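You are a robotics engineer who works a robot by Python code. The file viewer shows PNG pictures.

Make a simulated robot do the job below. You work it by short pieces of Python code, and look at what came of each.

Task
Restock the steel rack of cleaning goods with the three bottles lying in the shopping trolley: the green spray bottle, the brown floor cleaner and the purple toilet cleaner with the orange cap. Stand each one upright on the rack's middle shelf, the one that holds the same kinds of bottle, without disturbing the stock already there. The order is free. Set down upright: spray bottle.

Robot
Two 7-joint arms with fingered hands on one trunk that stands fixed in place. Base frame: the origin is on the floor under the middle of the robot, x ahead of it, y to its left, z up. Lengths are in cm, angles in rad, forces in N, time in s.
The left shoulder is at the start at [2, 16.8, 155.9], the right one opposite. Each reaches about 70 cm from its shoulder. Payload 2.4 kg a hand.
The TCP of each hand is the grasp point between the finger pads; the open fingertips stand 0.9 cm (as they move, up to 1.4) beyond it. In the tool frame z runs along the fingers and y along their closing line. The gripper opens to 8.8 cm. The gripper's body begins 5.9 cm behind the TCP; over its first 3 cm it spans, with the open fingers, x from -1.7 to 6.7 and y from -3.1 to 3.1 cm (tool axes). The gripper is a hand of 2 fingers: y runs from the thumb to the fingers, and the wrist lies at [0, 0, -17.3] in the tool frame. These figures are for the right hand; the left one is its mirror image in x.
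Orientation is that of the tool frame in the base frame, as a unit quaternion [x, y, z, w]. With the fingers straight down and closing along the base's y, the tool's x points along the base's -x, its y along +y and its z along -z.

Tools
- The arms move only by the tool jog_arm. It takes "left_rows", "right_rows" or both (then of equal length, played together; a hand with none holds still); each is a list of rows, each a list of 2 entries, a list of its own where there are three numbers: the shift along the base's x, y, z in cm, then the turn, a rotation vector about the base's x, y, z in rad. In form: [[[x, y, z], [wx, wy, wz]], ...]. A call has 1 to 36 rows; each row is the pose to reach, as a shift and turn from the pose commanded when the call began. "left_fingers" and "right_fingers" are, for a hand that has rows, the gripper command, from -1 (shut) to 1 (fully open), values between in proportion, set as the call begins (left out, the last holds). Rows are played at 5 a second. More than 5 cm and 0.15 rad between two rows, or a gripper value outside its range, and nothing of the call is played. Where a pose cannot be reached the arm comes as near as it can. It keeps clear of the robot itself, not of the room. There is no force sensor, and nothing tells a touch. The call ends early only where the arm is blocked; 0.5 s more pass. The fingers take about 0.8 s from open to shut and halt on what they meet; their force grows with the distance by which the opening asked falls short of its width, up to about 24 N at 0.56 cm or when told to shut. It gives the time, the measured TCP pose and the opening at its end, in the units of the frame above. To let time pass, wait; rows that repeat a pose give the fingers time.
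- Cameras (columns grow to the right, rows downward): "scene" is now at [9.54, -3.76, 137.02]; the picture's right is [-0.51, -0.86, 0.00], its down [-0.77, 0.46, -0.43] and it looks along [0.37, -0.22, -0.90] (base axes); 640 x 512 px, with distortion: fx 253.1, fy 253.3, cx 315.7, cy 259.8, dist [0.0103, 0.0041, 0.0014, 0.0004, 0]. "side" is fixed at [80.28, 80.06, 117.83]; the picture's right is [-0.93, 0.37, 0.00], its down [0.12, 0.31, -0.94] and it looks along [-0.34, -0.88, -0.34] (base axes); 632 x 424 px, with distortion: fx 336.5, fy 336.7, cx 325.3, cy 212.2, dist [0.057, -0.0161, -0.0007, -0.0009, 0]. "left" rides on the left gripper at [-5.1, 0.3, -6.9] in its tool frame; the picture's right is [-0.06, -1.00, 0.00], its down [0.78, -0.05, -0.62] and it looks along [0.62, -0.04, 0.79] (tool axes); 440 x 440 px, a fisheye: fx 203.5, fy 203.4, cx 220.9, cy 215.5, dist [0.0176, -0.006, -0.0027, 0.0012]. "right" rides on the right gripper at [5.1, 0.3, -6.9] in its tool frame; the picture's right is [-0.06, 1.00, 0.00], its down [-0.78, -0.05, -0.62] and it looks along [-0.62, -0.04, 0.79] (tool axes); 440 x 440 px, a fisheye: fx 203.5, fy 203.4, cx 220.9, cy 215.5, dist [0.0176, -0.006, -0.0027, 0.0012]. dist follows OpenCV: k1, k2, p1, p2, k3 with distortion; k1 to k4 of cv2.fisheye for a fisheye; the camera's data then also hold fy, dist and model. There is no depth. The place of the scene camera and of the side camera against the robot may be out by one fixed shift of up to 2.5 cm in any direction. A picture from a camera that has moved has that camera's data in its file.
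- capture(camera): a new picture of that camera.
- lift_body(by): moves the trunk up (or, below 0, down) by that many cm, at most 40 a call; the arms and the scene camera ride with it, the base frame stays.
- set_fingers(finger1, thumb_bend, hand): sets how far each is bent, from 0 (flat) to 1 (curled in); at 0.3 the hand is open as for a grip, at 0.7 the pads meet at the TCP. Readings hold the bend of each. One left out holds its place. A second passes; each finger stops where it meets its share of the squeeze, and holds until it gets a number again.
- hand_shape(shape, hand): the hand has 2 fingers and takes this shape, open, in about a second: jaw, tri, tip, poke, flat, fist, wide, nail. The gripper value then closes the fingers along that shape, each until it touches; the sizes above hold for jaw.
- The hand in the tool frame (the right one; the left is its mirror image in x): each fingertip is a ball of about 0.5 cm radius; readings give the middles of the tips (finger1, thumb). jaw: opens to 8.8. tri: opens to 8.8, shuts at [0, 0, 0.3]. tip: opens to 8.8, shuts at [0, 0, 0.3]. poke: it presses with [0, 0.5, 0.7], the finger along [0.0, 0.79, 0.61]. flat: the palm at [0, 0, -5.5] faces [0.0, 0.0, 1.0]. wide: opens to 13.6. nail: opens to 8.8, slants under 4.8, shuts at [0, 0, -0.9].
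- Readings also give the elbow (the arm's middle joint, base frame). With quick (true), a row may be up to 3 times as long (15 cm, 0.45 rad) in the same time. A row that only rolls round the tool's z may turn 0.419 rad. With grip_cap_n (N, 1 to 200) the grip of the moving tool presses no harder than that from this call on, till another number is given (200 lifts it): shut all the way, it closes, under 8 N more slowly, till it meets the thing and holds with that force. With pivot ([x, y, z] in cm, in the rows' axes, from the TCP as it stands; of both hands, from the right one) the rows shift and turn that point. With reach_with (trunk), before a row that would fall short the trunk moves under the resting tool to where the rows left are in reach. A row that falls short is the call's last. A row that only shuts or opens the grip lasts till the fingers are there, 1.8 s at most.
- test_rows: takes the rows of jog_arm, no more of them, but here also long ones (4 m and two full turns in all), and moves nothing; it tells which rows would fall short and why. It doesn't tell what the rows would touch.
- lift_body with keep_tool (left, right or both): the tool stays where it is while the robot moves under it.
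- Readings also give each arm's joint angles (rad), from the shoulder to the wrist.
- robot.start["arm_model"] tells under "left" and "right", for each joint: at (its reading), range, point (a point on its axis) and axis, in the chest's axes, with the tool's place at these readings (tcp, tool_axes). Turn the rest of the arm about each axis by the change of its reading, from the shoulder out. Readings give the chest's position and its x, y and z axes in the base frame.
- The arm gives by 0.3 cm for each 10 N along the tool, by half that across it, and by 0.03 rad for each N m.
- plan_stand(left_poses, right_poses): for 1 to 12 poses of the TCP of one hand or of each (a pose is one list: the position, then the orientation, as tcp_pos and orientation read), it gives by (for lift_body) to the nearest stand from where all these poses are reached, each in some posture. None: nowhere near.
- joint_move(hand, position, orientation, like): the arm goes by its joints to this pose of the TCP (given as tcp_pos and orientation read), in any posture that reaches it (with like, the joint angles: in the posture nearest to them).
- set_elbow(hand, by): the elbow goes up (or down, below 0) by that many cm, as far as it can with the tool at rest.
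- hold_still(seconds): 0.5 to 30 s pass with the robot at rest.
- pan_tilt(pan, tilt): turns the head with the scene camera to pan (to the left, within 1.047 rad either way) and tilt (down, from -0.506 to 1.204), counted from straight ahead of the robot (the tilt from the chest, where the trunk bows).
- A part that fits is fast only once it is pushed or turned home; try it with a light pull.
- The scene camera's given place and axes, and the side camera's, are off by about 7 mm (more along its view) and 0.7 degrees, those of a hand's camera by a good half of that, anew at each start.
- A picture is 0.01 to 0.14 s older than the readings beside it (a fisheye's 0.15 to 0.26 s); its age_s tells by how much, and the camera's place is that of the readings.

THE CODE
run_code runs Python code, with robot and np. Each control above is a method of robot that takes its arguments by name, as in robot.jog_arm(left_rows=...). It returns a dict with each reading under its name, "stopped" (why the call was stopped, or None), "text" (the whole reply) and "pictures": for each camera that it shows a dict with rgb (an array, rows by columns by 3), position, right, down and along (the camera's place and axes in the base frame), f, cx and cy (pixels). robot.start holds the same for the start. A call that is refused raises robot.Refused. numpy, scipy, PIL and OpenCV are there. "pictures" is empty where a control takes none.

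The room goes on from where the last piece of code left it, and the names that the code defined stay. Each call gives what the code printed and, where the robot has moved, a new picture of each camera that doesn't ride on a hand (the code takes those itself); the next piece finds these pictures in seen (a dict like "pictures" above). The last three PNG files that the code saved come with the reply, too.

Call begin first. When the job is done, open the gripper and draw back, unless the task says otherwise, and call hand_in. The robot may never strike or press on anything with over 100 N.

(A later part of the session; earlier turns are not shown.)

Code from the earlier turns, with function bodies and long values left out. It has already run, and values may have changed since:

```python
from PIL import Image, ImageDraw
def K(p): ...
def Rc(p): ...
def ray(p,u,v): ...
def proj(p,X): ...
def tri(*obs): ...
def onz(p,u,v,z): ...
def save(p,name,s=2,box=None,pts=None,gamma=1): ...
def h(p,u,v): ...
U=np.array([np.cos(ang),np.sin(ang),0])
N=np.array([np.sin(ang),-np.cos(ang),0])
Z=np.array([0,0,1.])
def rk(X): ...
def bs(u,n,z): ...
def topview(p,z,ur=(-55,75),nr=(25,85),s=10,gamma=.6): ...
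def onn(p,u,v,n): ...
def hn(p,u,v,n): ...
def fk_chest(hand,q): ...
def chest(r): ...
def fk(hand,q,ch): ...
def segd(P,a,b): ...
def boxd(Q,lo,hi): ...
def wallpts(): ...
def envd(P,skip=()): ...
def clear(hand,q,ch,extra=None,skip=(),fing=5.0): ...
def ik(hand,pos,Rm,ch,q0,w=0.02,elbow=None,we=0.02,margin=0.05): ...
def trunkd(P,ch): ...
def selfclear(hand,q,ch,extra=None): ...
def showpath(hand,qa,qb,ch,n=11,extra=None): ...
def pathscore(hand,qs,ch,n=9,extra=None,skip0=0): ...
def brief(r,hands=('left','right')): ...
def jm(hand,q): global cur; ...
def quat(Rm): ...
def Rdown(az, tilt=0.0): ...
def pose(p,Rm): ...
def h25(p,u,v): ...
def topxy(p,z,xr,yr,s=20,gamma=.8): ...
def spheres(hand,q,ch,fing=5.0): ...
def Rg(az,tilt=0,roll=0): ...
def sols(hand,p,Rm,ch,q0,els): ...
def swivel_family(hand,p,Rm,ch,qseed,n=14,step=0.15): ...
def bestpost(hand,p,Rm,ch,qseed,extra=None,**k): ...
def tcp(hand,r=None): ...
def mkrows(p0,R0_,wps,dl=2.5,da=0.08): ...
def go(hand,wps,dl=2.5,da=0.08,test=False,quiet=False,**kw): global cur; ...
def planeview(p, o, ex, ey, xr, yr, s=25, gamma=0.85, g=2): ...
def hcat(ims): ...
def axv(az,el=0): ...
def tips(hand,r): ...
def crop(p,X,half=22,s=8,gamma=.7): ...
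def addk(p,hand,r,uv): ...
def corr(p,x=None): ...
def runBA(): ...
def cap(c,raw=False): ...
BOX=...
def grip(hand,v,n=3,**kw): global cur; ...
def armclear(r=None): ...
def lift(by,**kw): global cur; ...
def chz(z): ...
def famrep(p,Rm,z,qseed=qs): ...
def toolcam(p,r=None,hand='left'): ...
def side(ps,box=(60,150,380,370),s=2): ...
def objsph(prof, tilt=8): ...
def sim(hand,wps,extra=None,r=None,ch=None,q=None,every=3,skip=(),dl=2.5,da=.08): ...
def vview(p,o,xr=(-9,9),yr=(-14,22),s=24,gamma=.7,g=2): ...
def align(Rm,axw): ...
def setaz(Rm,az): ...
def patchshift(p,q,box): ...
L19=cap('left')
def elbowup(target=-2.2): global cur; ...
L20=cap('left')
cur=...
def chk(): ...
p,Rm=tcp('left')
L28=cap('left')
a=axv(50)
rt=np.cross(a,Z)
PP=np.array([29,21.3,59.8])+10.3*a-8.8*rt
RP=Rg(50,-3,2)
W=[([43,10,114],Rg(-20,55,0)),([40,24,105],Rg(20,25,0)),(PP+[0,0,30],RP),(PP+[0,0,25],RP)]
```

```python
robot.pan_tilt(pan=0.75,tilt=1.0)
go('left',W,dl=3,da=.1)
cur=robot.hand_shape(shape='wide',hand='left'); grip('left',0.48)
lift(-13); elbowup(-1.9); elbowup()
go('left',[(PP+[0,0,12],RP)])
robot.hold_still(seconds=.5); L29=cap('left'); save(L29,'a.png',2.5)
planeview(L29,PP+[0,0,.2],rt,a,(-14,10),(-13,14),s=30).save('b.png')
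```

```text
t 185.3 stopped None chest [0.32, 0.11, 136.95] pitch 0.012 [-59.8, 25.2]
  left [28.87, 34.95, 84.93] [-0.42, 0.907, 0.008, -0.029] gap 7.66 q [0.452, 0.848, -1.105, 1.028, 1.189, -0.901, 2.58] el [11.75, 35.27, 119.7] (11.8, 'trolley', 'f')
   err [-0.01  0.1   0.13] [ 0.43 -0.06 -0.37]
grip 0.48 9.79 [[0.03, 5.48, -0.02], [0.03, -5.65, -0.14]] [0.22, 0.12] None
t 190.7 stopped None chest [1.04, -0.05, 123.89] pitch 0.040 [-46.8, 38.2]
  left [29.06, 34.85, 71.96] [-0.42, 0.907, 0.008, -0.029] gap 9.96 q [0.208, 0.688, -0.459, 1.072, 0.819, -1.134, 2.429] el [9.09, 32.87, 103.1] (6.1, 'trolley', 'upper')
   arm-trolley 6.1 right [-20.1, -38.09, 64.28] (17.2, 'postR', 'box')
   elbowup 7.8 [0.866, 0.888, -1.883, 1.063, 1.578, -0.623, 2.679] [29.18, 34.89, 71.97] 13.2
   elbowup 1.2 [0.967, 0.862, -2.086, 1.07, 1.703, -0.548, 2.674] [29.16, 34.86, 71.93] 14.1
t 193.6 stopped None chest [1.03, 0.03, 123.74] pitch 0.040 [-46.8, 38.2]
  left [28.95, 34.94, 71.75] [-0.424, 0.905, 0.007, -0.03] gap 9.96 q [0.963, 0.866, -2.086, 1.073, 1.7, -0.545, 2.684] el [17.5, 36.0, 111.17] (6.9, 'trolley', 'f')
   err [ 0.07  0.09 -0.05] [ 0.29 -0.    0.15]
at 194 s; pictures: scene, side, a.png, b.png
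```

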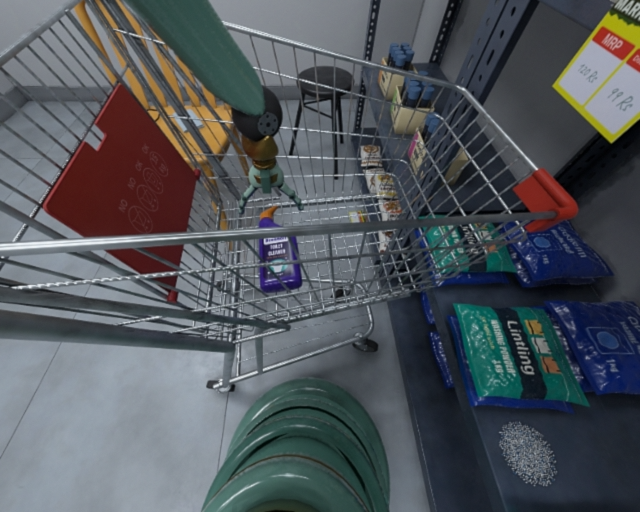

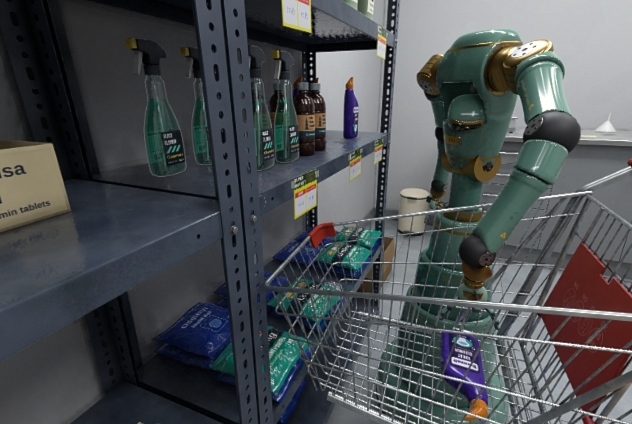

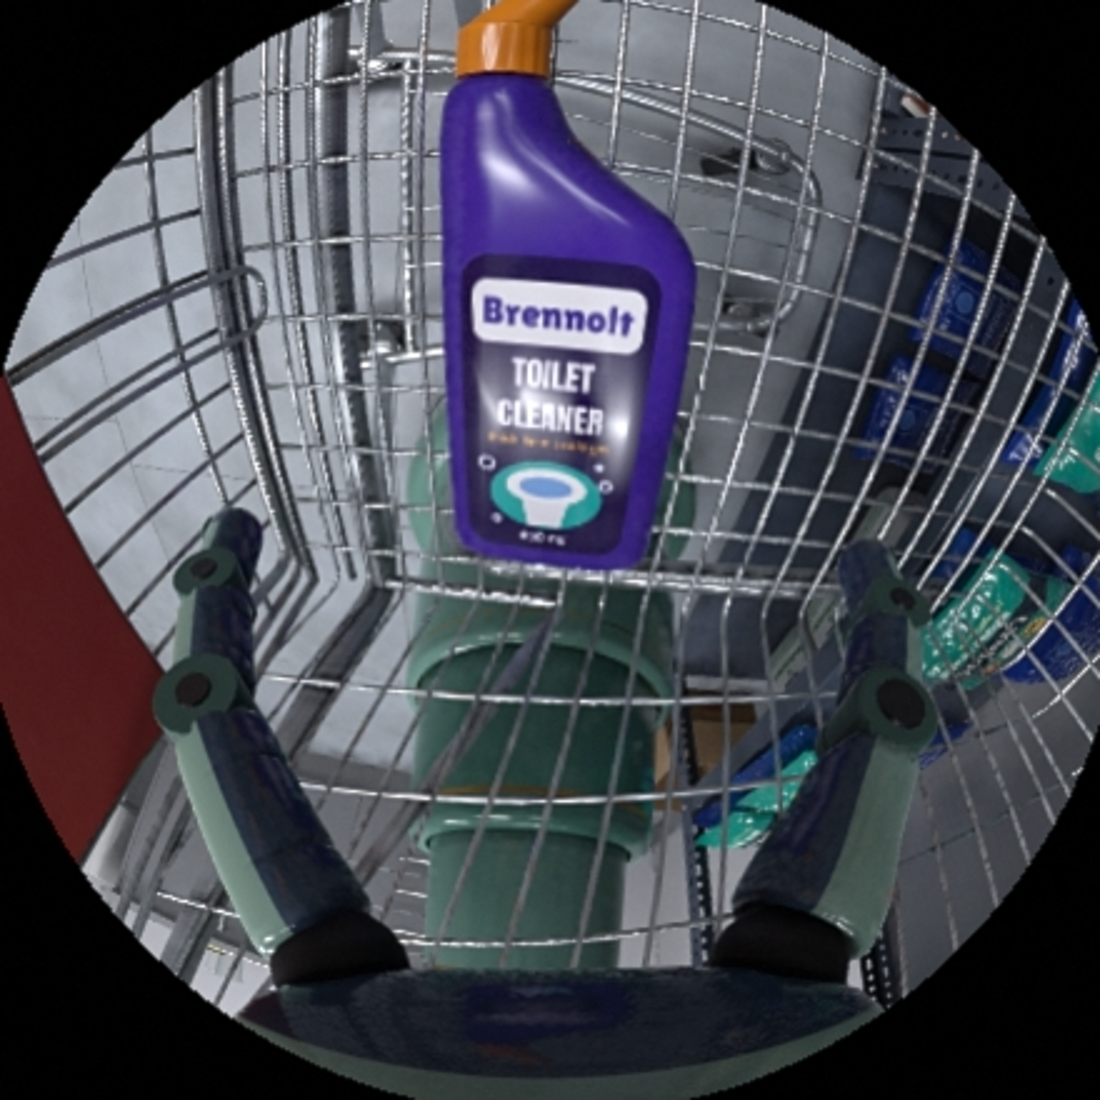

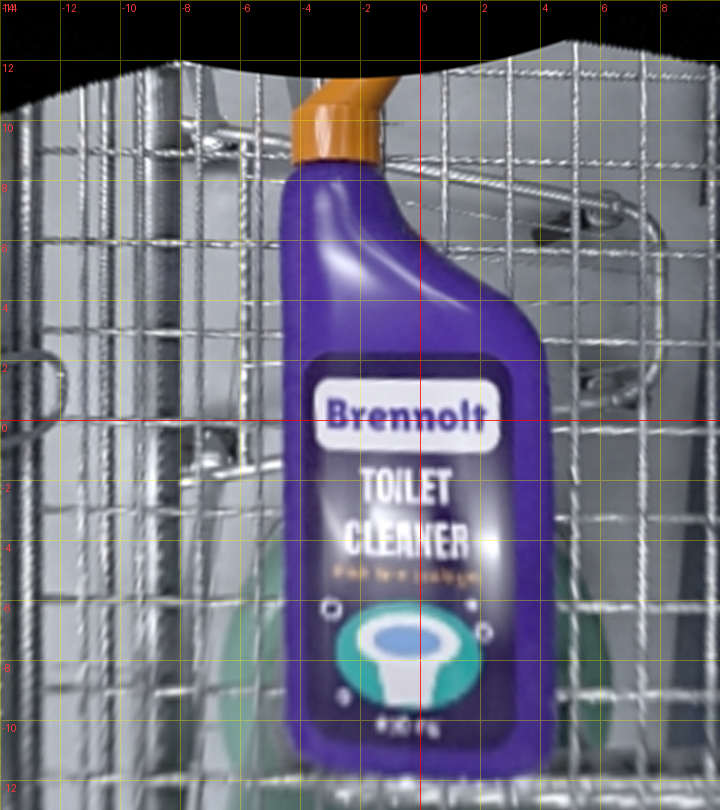

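```python
print(tri(h25(L19,266,298),h25(L20,148,404),h25(L29,558,317)))
PP2=PP+0.7*a-0.15*rt; PP2[2]=59.7; RP=Rg(51,-3,1.5)
grip('left',0.6)
go('left',[(PP2+[0,0,13],RP)]); lift(-3); elbowup()
go('left',[(PP2+[0,0,10],RP)]); lift(-2.7); elbowup()
go('left',[(PP2+[0,0,8],RP)]); lift(-2.5); elbowup()
go('left',[(PP2+[0,0,3.5],RP)])
robot.hold_still(seconds=.5); L30=cap('left'); save(L30,'a.png',2)
planeview(L30,PP2+[0,0,.3],rt,a,(-10,10),(-10,8),s=35,g=1).save('b.png'); print((tips('left',cur)-PP2)@rt)
```

```text
(array([28.98, 35.61, 61.78]), [0.13, 0.08, 0.06])
grip 0.6 11.01 [[0.01, 5.95, -0.34], [0.03, -5.97, -0.39]] [0.15, 0.03] None
t 195.7 stopped None chest [1.02, 0.05, 123.74] pitch 0.040 [-46.8, 38.2]
  left [29.22, 35.43, 72.62] [-0.43, 0.902, -0.002, -0.032] gap 11.0 q [0.972, 0.899, -2.058, 1.087, 1.733, -0.562, 2.642] el [17.12, 36.48, 111.26] (7.2, 'trolley', 'f')
   err [ 0.01 -0.05 -0.08] [-0.4   0.16 -0.05]
t 196.8 stopped None chest [1.17, 0.12, 120.9] pitch 0.049 [-43.8, 41.2]
  left [29.06, 35.42, 69.72] [-0.432, 0.901, -0.002, -0.033] gap 11.0 q [0.492, 0.922, -1.154, 1.107, 1.246, -0.878, 2.616] el [12.25, 36.92, 104.74] (6.0, 'trolley', 'f')
   arm-trolley 7.0 right [-20.0, -38.04, 61.21] (17.3, 'postR', 'box')
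   elbowup 4.5 [0.96, 0.918, -2.014, 1.107, 1.686, -0.574, 2.663] [29.09, 35.43, 69.69] 12.2
t 198.9 stopped None chest [1.29, -0.01, 120.84] pitch 0.050 [-43.8, 41.2]
  left [29.22, 35.48, 69.66] [-0.432, 0.902, -0.002, -0.028] gap 11.0 q [0.962, 0.92, -2.016, 1.11, 1.67, -0.571, 2.677] el [17.0, 36.78, 108.65] (6.2, 'trolley', 'f')
   err [ 0.01  0.   -0.04] [-0.2  -0.26  0.15]
t 200.5 stopped None chest [1.39, 0.07, 118.2] pitch 0.060 [-41.1, 43.9]
  left [29.19, 35.56, 67.03] [-0.432, 0.902, -0.002, -0.028] gap 11.0 q [0.466, 0.92, -1.096, 1.121, 1.208, -0.888, 2.621] el [12.01, 36.74, 101.68] (5.1, 'trolley', 'upper')
   arm-trolley 5.1 right [-19.95, -38.05, 58.48] (17.4, 'postR', 'box')
   elbowup 5.0 [0.997, 0.909, -2.075, 1.112, 1.705, -0.541, 2.677] [29.31, 35.47, 67.02] 11.5
t 202.6 stopped None chest [1.66, 0.02, 118.27] pitch 0.059 [-41.1, 43.9]
  left [28.95, 35.44, 67.67] [-0.428, 0.903, 0.003, -0.029] gap 11.0 q [1.051, 0.92, -2.149, 1.157, 1.698, -0.531, 2.714] el [18.29, 36.86, 106.94] (5.5, 'trolley', 'f')
   err [-0.26 -0.04 -0.03] [ 0.26  0.09 -0.33]
t 203.6 stopped None chest [1.73, 0.12, 115.7] pitch 0.070 [-38.6, 46.4]
  left [29.07, 35.56, 65.16] [-0.428, 0.903, 0.003, -0.029] gap 11.0 q [0.531, 0.963, -1.206, 1.173, 1.236, -0.866, 2.669] el [12.55, 37.4, 100.27] (4.4, 'trolley', 'upper')
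   arm-trolley 4.4 right [-20.13, -38.04, 56.0] (17.4, 'postR', 'box')
   elbowup 4.6 [1.016, 0.949, -2.054, 1.175, 1.625, -0.567, 2.731] [29.2, 35.48, 65.26] 9.7
t 205.6 stopped None chest [1.76, 0.12, 115.68] pitch 0.070 [-38.6, 46.4]
  left [29.2, 35.51, 63.19] [-0.433, 0.901, 0.002, -0.029] gap 11.0 q [0.934, 0.878, -2.005, 1.04, 1.702, -0.55, 2.646] el [17.49, 35.96, 102.3] (3.8, 'trolley', 'f')
   err [-0.01  0.03 -0.01] [0.17 0.05 0.29]
[-5.97  5.95]
at 206 s; pictures: scene, side, a.png, b.png
```

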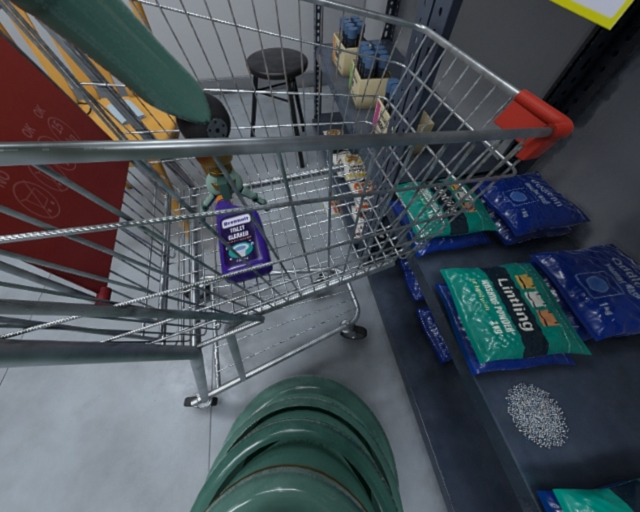

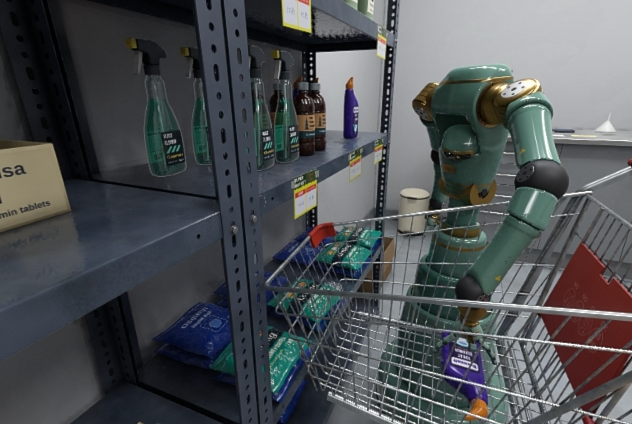

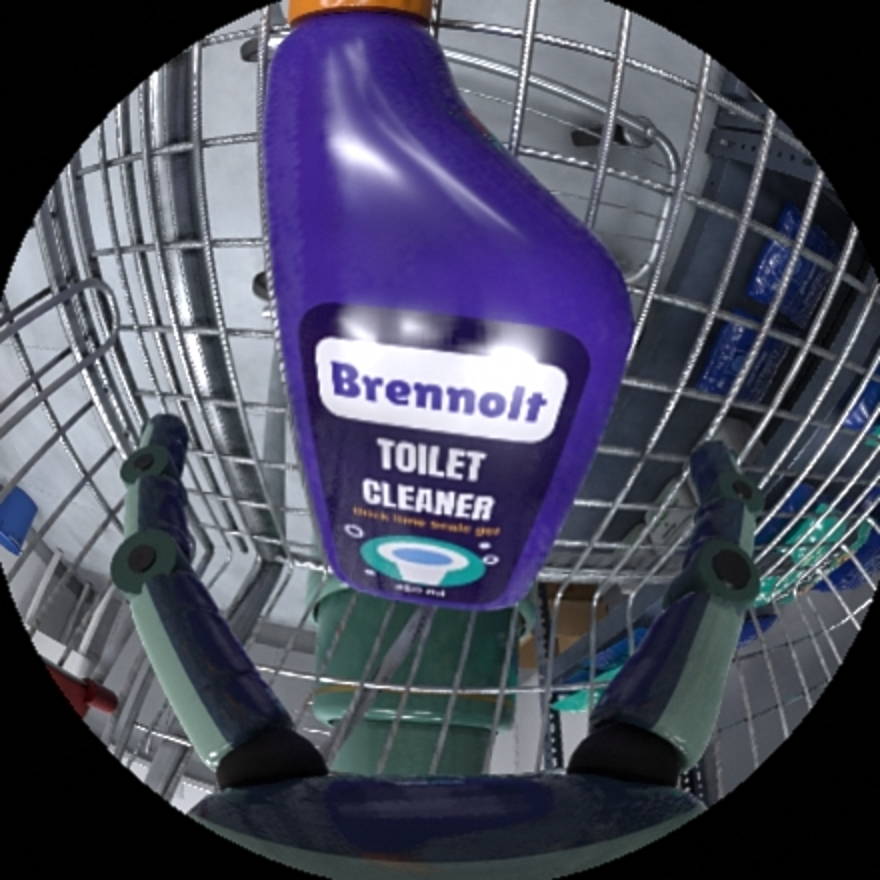

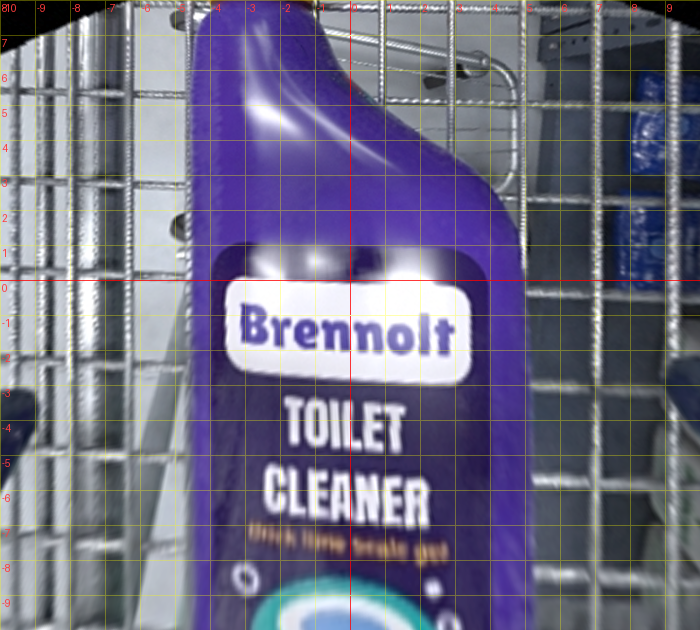

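```python
PP3=PP2+0.25*rt-0.25*a; PP3[2]=59.7; RP=Rg(51,-3,-1.5)
go('left',[(PP3+[0,0,2.5],RP),(PP3,RP)],dl=.7); print(armclear(),tips('left',cur))
grip('left',-1,n=2); robot.hold_still(seconds=.5); L31=cap('left'); r31=cur
p,Rm=tcp('left'); go('left',[(p+[0,0,3.5],Rm)],dl=.6); print(cur['left_fingertips'],armclear())
cur=robot.hold_still(seconds=1); print(cur['left_finger_gap']); L32=cap('left'); side([L31,L32],box=(40,20,400,380),s=2).save('a.png')
D32=cap('side'); S32=cap('scene')
hcat([Image.fromarray(D32['rgb']).crop((415,274,525,424)).resize((550,750),Image.BICUBIC),Image.fromarray(S32['rgb']).crop((180,140,290,290)).resize((550,750),Image.BICUBIC)]).save('b.png')
```

```text
t 207.8 stopped None chest [1.75, 0.11, 115.68] pitch 0.070 [-38.6, 46.4]
  left [29.22, 35.02, 59.65] [-0.427, 0.904, -0.024, -0.021] gap 11.0 q [0.757, 0.754, -1.838, 0.768, 1.892, -0.52, 2.346] el [17.15, 33.49, 98.35] (2.6, 'trolley', 'f')
   err [-0.03 -0.11 -0.05] [-0.25  0.25 -0.4 ]
6.8 [[24.62 38.81 59.84]
 [33.82 31.23 60.19]]
grip -1 8.2 [[0.0, 4.81, 0.25], [0.0, -4.51, 0.36]] [0.31, 0.34] None
t 211.5 stopped None chest [1.87, 0.1, 115.85] pitch 0.070 [-38.6, 46.4]
  left [29.23, 35.21, 63.13] [-0.429, 0.903, -0.023, -0.016] gap 8.15 q [0.92, 0.899, -1.998, 1.065, 1.735, -0.489, 2.597] el [17.12, 36.35, 102.58] (4.0, 'trolley', 'f')
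   err [0.03 0.16 0.01] [ 0.35 -0.21  0.  ]
[[0.0, 4.81, 0.25], [-0.07, -4.49, 0.42]] 9.4
8.15
at 213 s; pictures: scene, side, a.png, b.png
```

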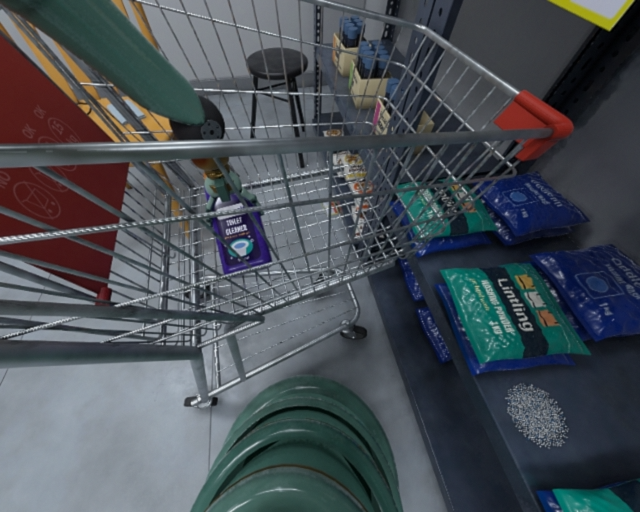

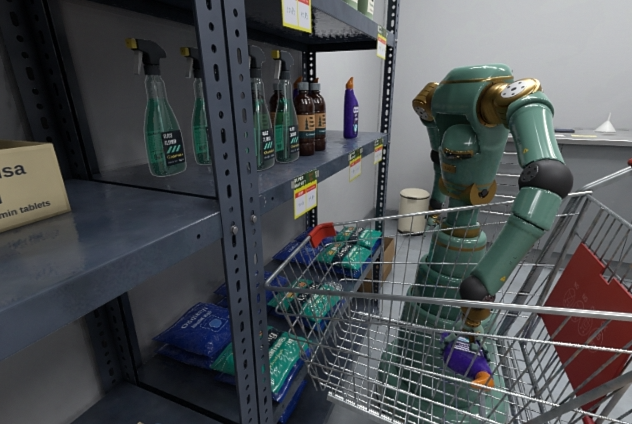

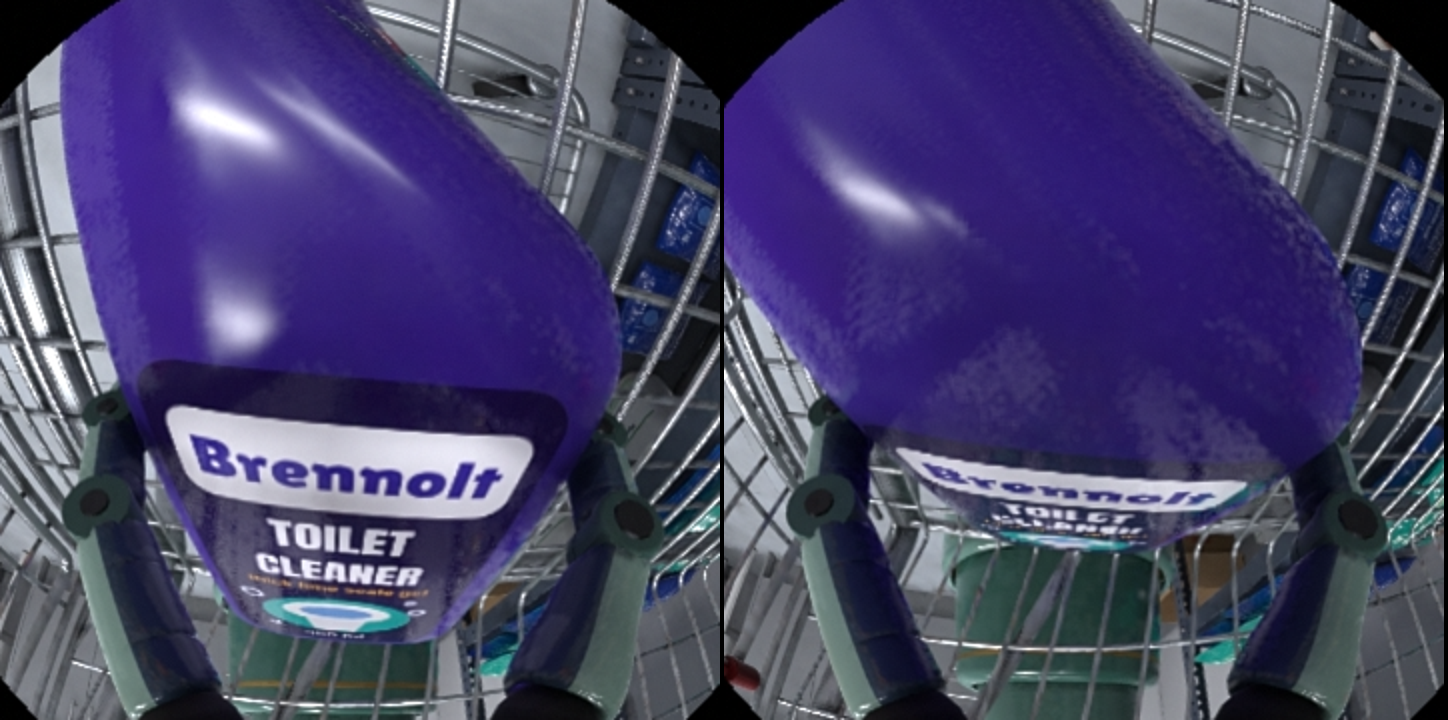

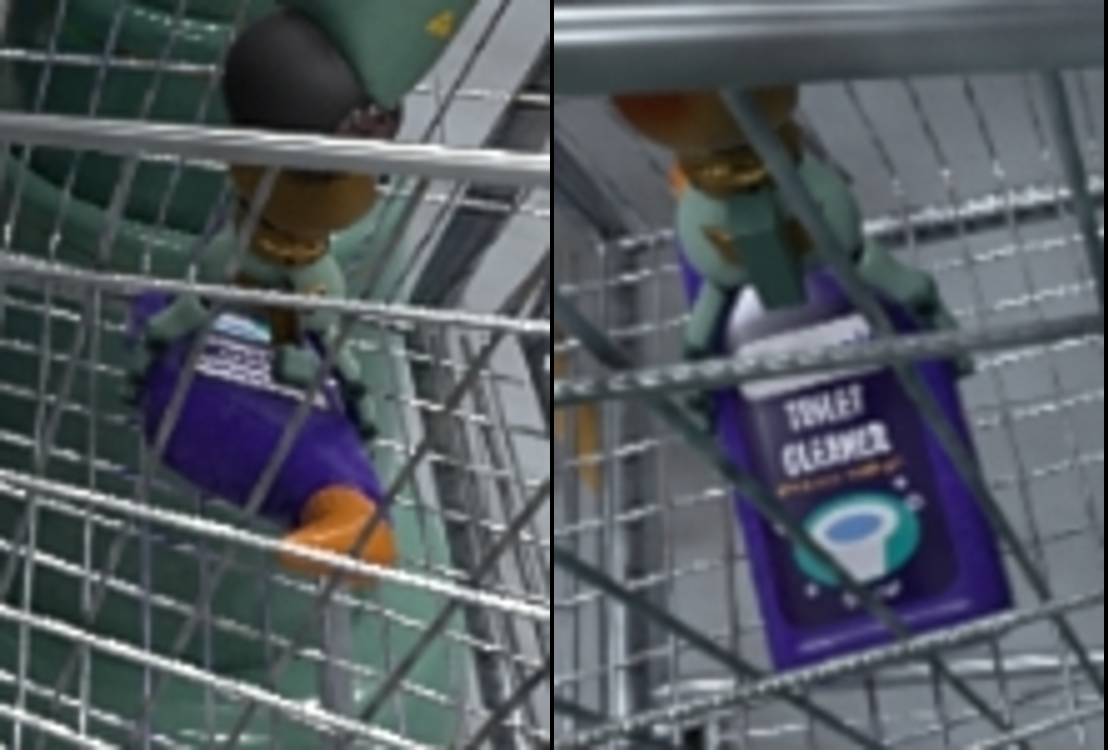

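```python
p,Rm=tcp('left'); go('left',[(p+[0,0,6]-0.5*a,Rg(46,0,-1))],dl=.7); print(cur['left_fingertips'],armclear())
cur=robot.hold_still(seconds=1.5); print(cur['left_finger_gap'],cur['left_fingertips']); L33=cap('left'); side([L32,L33],box=(40,20,400,380),s=2).save('a.png')
D33=cap('side'); S33=cap('scene')
hcat([Image.fromarray(D33['rgb']).crop((415,250,525,400)).resize((550,750),Image.BICUBIC),Image.fromarray(S33['rgb']).crop((180,130,290,280)).resize((550,750),Image.BICUBIC)]).save('b.png')
```

```text
t 215.2 stopped None chest [1.87, 0.11, 115.85] pitch 0.070 [-38.6, 46.4]
  left [28.74, 34.88, 69.12] [-0.391, 0.921, -0.007, 0.002] gap 8.17 q [1.134, 1.098, -2.087, 1.463, 1.34, -0.586, 2.925] el [15.65, 39.61, 107.34] (6.1, 'trolley', 'f')
   err [-0.15  0.04  0.01] [0.05 0.2  0.01]
[[0.0, 4.81, 0.25], [-0.07, -4.49, 0.42]] 9.5
8.17 [[0.0, 4.81, 0.25], [-0.07, -4.49, 0.42]]
at 217 s; pictures: scene, side, a.png, b.png
```

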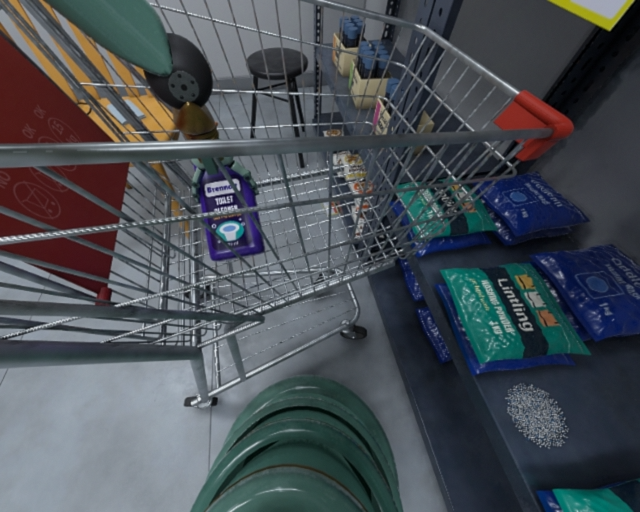

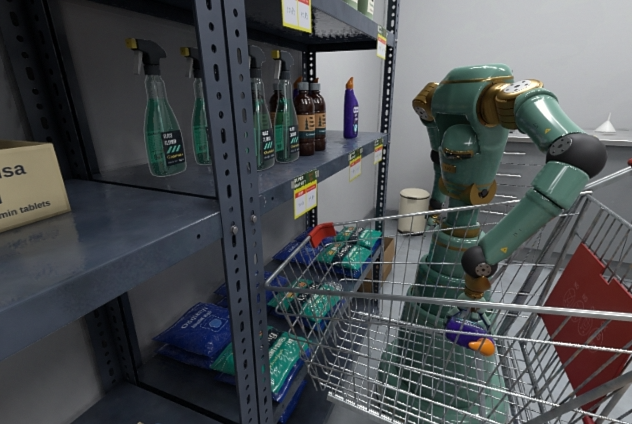

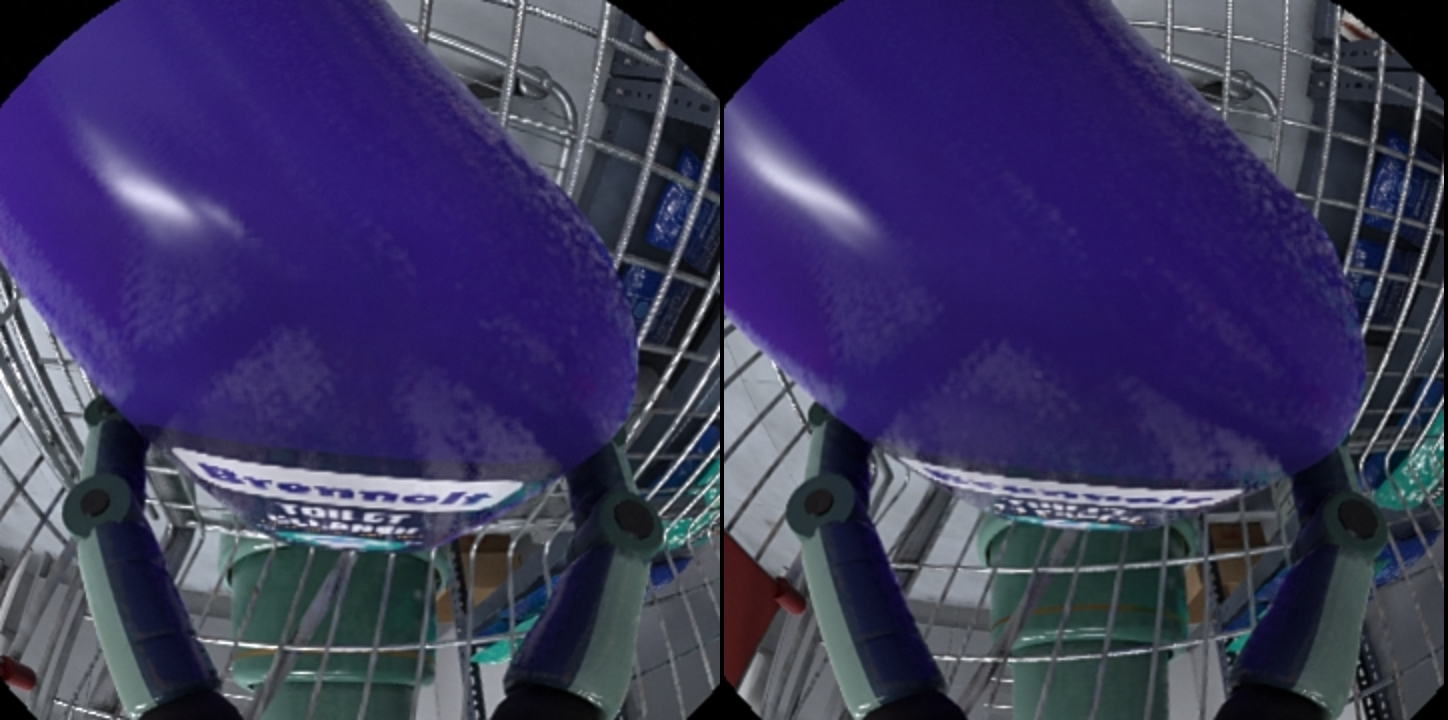

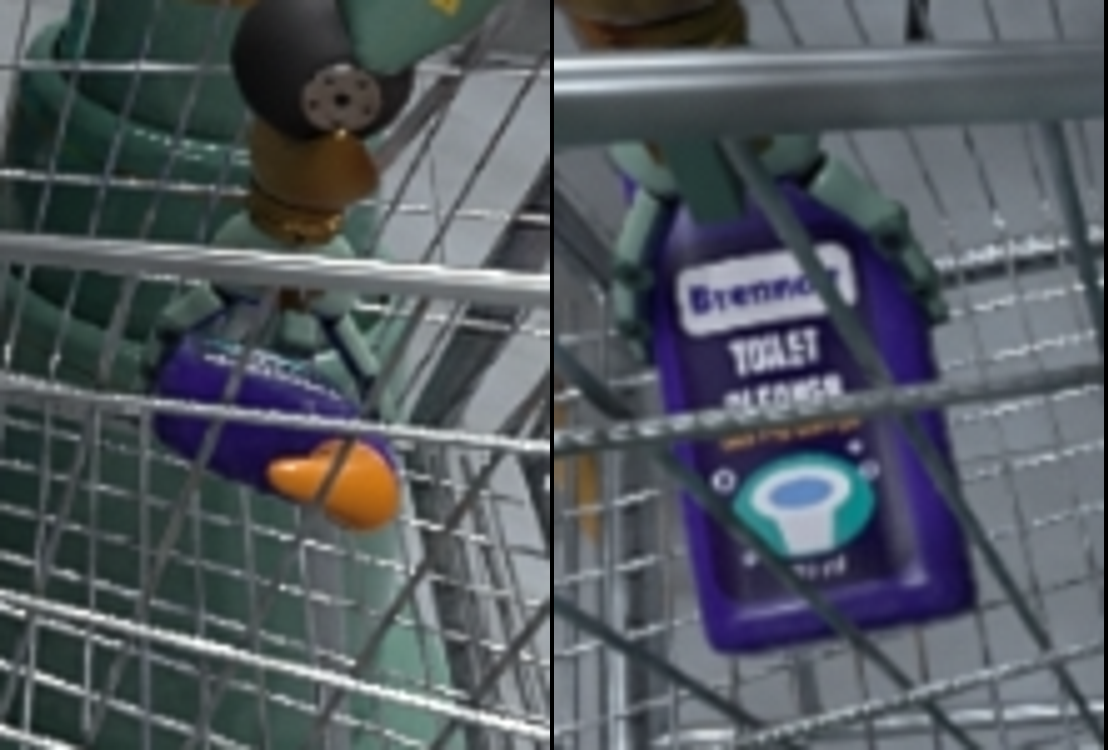

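```python
lift(21); print(cur['left_fingertips'])
PURp=[(-8.7,2.2,2.2),(-8.7,-2.2,2.2),(-4,2.2,2.2),(-4,-2.2,2.2),(0,2.2,2.2),(0,-2.2,2.2),(2,-2.1,2.1),(4,2.2,2.2),(9,2.5,1.7),(12,0.3,.8)]
PUR=objsph(PURp,tilt=28)
W=[([38,28,102],Rg(33,17,0)),([44,19,110],Rg(5,45,0)),([45,10,114],Rg(-25,63,0))]
sim('left',W,PUR); go('left',W,dl=2,da=.065)
robot.pan_tilt(pan=-0.1,tilt=0.3)
cur=robot.hold_still(seconds=.5); print(cur['left_fingertips'])
L34=cap('left'); S34=cap('scene'); D34=cap('side'); side([L33,L34],box=(40,20,400,380)).save('a.png')
p,Rm=tcp('left'); hcat([vview(S34,p,yr=(-16,16),s=28),vview(D34,p,yr=(-16,16),s=28)]).save('c.png')
```

```text
t 219.8 stopped None chest [0.41, 0.14, 136.5] pitch 0.012 [-59.6, 25.4]
  left [28.72, 34.86, 90.03] [-0.391, 0.92, -0.01, 0.005] gap 8.17 q [0.492, 1.086, -1.201, 1.412, 1.162, -0.878, 2.744] el [10.05, 39.45, 123.94] (13.6, 'trolley', 'f')
   arm-trolley 19.1 right [-20.12, -38.1, 76.99] (17.2, 'postR', 'box')
[[0.0, 4.81, 0.25], [-0.07, -4.49, 0.42]]
0 [29.84 33.65 91.84] q [ 0.53  1.1  -1.2   1.49  1.09 -0.93  2.81] el [ 10.    39.66 124.32] (9.5, 'trolley', 'obj') 16.6 
3 [33.92 30.83 96.92] q [ 0.64  1.09 -1.18  1.66  0.93 -1.09  2.91] el [ 11.45  39.54 125.18] (10.9, 'trolley', 'obj') 16.7 
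6 [ 38.  28. 102.] q [ 0.76  1.03 -1.17  1.75  0.82 -1.26  2.92] el [ 13.71  38.65 125.55] (12.9, 'trolley', 'obj') 16.5 
9 [ 40.    25.   104.67] q [ 0.79  1.01 -1.18  1.87  0.66 -1.25  2.92] el [ 14.27  38.35 125.58] (13.8, 'trolley', 'obj') 16.5 
12 [ 42.    22.   107.33] q [ 0.82  0.98 -1.2   1.94  0.5  -1.22  2.88] el [ 15.04  37.83 125.45] (15.0, 'trolley', 'obj') 16.3 
15 [ 44.  19. 110.] q [ 0.85  0.94 -1.22  1.98  0.36 -1.17  2.82] el [ 15.94  37.15 125.29] (16.2, 'tagM', 'obj') 16.1 
18 [ 44.38  15.62 111.5 ] q [ 0.85  0.95 -1.23  2.02  0.27 -1.01  2.76] el [ 15.84  37.18 125.21] (13.6, 'tagM', 'obj') 16.1 
21 [ 44.75  12.25 113.  ] q [ 0.85  0.93 -1.25  2.03  0.21 -0.83  2.69] el [ 16.03  36.97 125.08] (11.1, 'tagM', 'obj') 16.0 
23 [ 45.  10. 114.] q [ 0.86  0.92 -1.26  2.01  0.17 -0.7   2.64] el [ 16.38  36.67 124.99] (9.6, 'tagM', 'obj') 15.9 
rows 24 worst (9.5, 'trolley', 'obj')
t 226.9 stopped None chest [0.43, 0.04, 136.58] pitch 0.013 [-59.6, 25.4]
  left [45.07, 9.94, 114.11] [0.185, 0.835, -0.111, 0.506] gap 8.14 q [0.782, 0.906, -1.161, 2.028, 0.202, -0.731, 2.562] el [16.13, 36.63, 124.1] (15.5, 'tagU1', 'cam')
   err [ 0.07 -0.06  0.11] [0.35 0.49 0.08]
[[0.0, 4.81, 0.25], [-0.07, -4.49, 0.42]]
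right dir [ 0.36 -0.93  0.  ]
right dir [-0.9   0.44  0.  ]
at 229 s; pictures: scene, side, a.png, c.png
```

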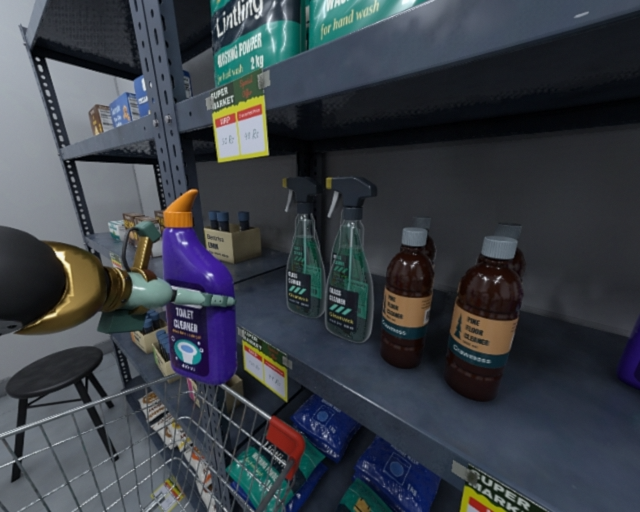

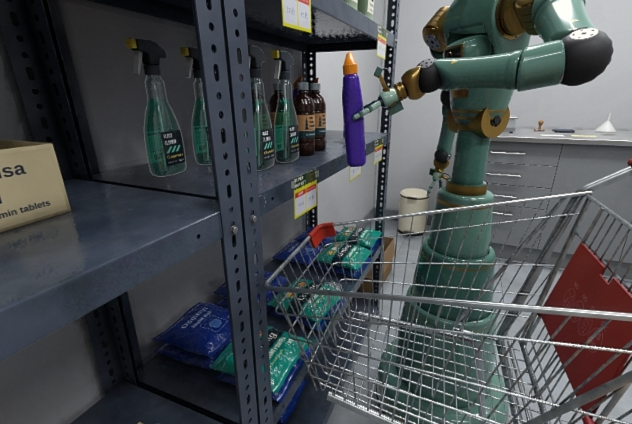

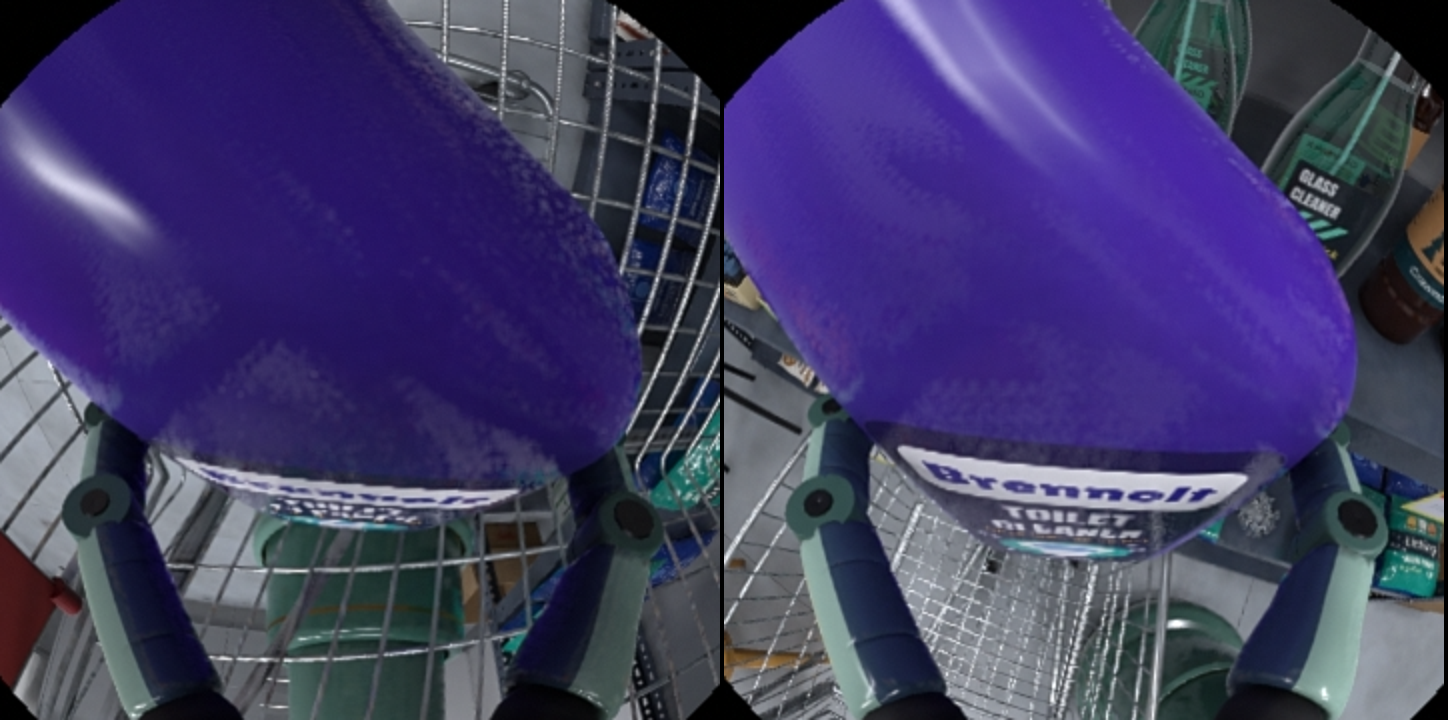

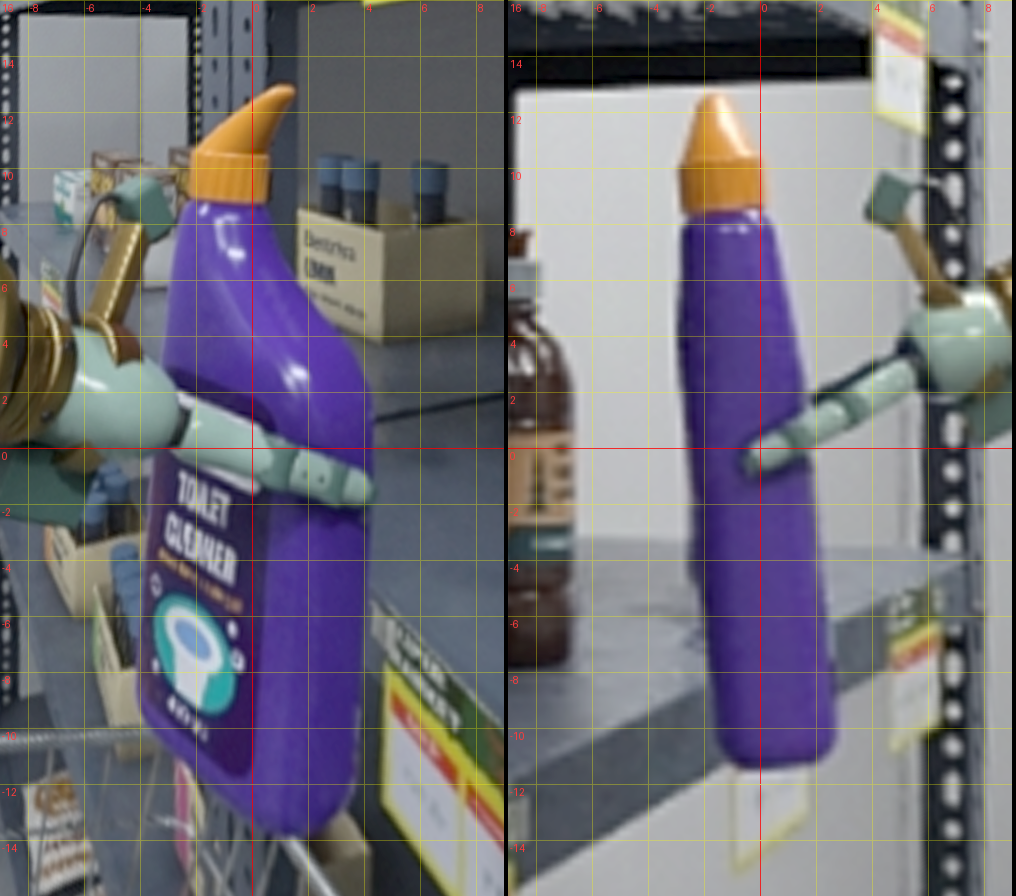

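```python
p,Rm=tcp('left')
go('left',[([42,4,118],Rg(-40,81,0))],dl=1.5,da=.04); robot.hold_still(seconds=.5)
go('left',[([42,4,118],Rg(-40,75.5,0))],dl=1.5,da=.03)
lift(-5)
PUR=objsph(PURp,tilt=15)
for az in(-58,-65):
  for u in (0,-2,-4):
    print(az,u); go('left',[(bs(12,28,113.5),Rg(az,75.5,0)),(bs(u+2,32,113.5),None),(bs(u,44.5,112.5),None)],test=True)
cur=robot.hold_still(seconds=.5)
L35=cap('left'); S35=cap('scene'); D35=cap('side'); side([L34,L35],box=(40,20,400,380)).save('a.png')
p,Rm=tcp('left'); hcat([vview(S35,p,yr=(-16,16),s=28),vview(D35,p,yr=(-16,16),s=28)]).save('c.png')
```

```text
t 231.6 stopped None chest [0.41, 0.01, 136.58] pitch 0.013 [-59.6, 25.4]
  left [42.03, 4.0, 118.04] [0.258, 0.713, -0.222, 0.613] gap 8.14 q [0.585, 0.841, -1.016, 2.084, -0.105, -0.403, 2.604] el [14.24, 35.44, 120.56] (14.8, 'tagU1', 'f')
   err [0.03 0.   0.04] [-0.26 -0.28  0.2 ]
t 233.2 stopped None chest [0.42, 0.01, 136.58] pitch 0.013 [-59.6, 25.4]
  left [41.98, 4.02, 118.01] [0.273, 0.743, -0.207, 0.575] gap 8.14 q [0.731, 0.881, -1.134, 2.114, 0.073, -0.494, 2.539] el [15.79, 36.17, 123.12] (14.8, 'tagU1', 'f')
   err [-0.02  0.02  0.01] [ 0.38 -0.11 -0.07]
t 234.4 stopped None chest [0.66, 0.04, 131.74] pitch 0.021 [-54.6, 30.4]
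  left [42.03, 3.91, 113.1] [0.273, 0.743, -0.207, 0.575] gap 8.14 q [0.312, 0.609, -0.574, 2.121, 0.534, -0.637, 1.747] el [11.18, 30.83, 110.54] (12.9, 'trolley', 'upper')
   arm-trolley 12.9 right [-20.05, -38.18, 71.92] (17.2, 'postR', 'box')
-58 0
20 every row is in reach
left fingertips at the last pose, as now bent (base frame): [[35.4, -29.4, 112.2], [27.5, -34.4, 112.3]]
-58 -2
21 every row is in reach
left fingertips at the last pose, as now bent (base frame): [[33.9, -30.8, 112.2], [26.1, -35.8, 112.3]]
-58 -4
21 every row is in reach
left fingertips at the last pose, as now bent (base frame): [[32.5, -32.2, 112.2], [24.7, -37.2, 112.3]]
-65 0
20 every row is in reach
left fingertips at the last pose, as now bent (base frame): [[35.6, -29.9, 112.2], [27.2, -33.9, 112.3]]
-65 -2
21 every row is in reach
left fingertips at the last pose, as now bent (base frame): [[34.2, -31.3, 112.2], [25.8, -35.3, 112.3]]
-65 -4
21 every row is in reach
left fingertips at the last pose, as now bent (base frame): [[32.8, -32.7, 112.2], [24.4, -36.7, 112.3]]
right dir [ 0.21 -0.98  0.  ]
right dir [-0.9   0.44  0.  ]
at 235 s; pictures: scene, side, a.png, c.png
```

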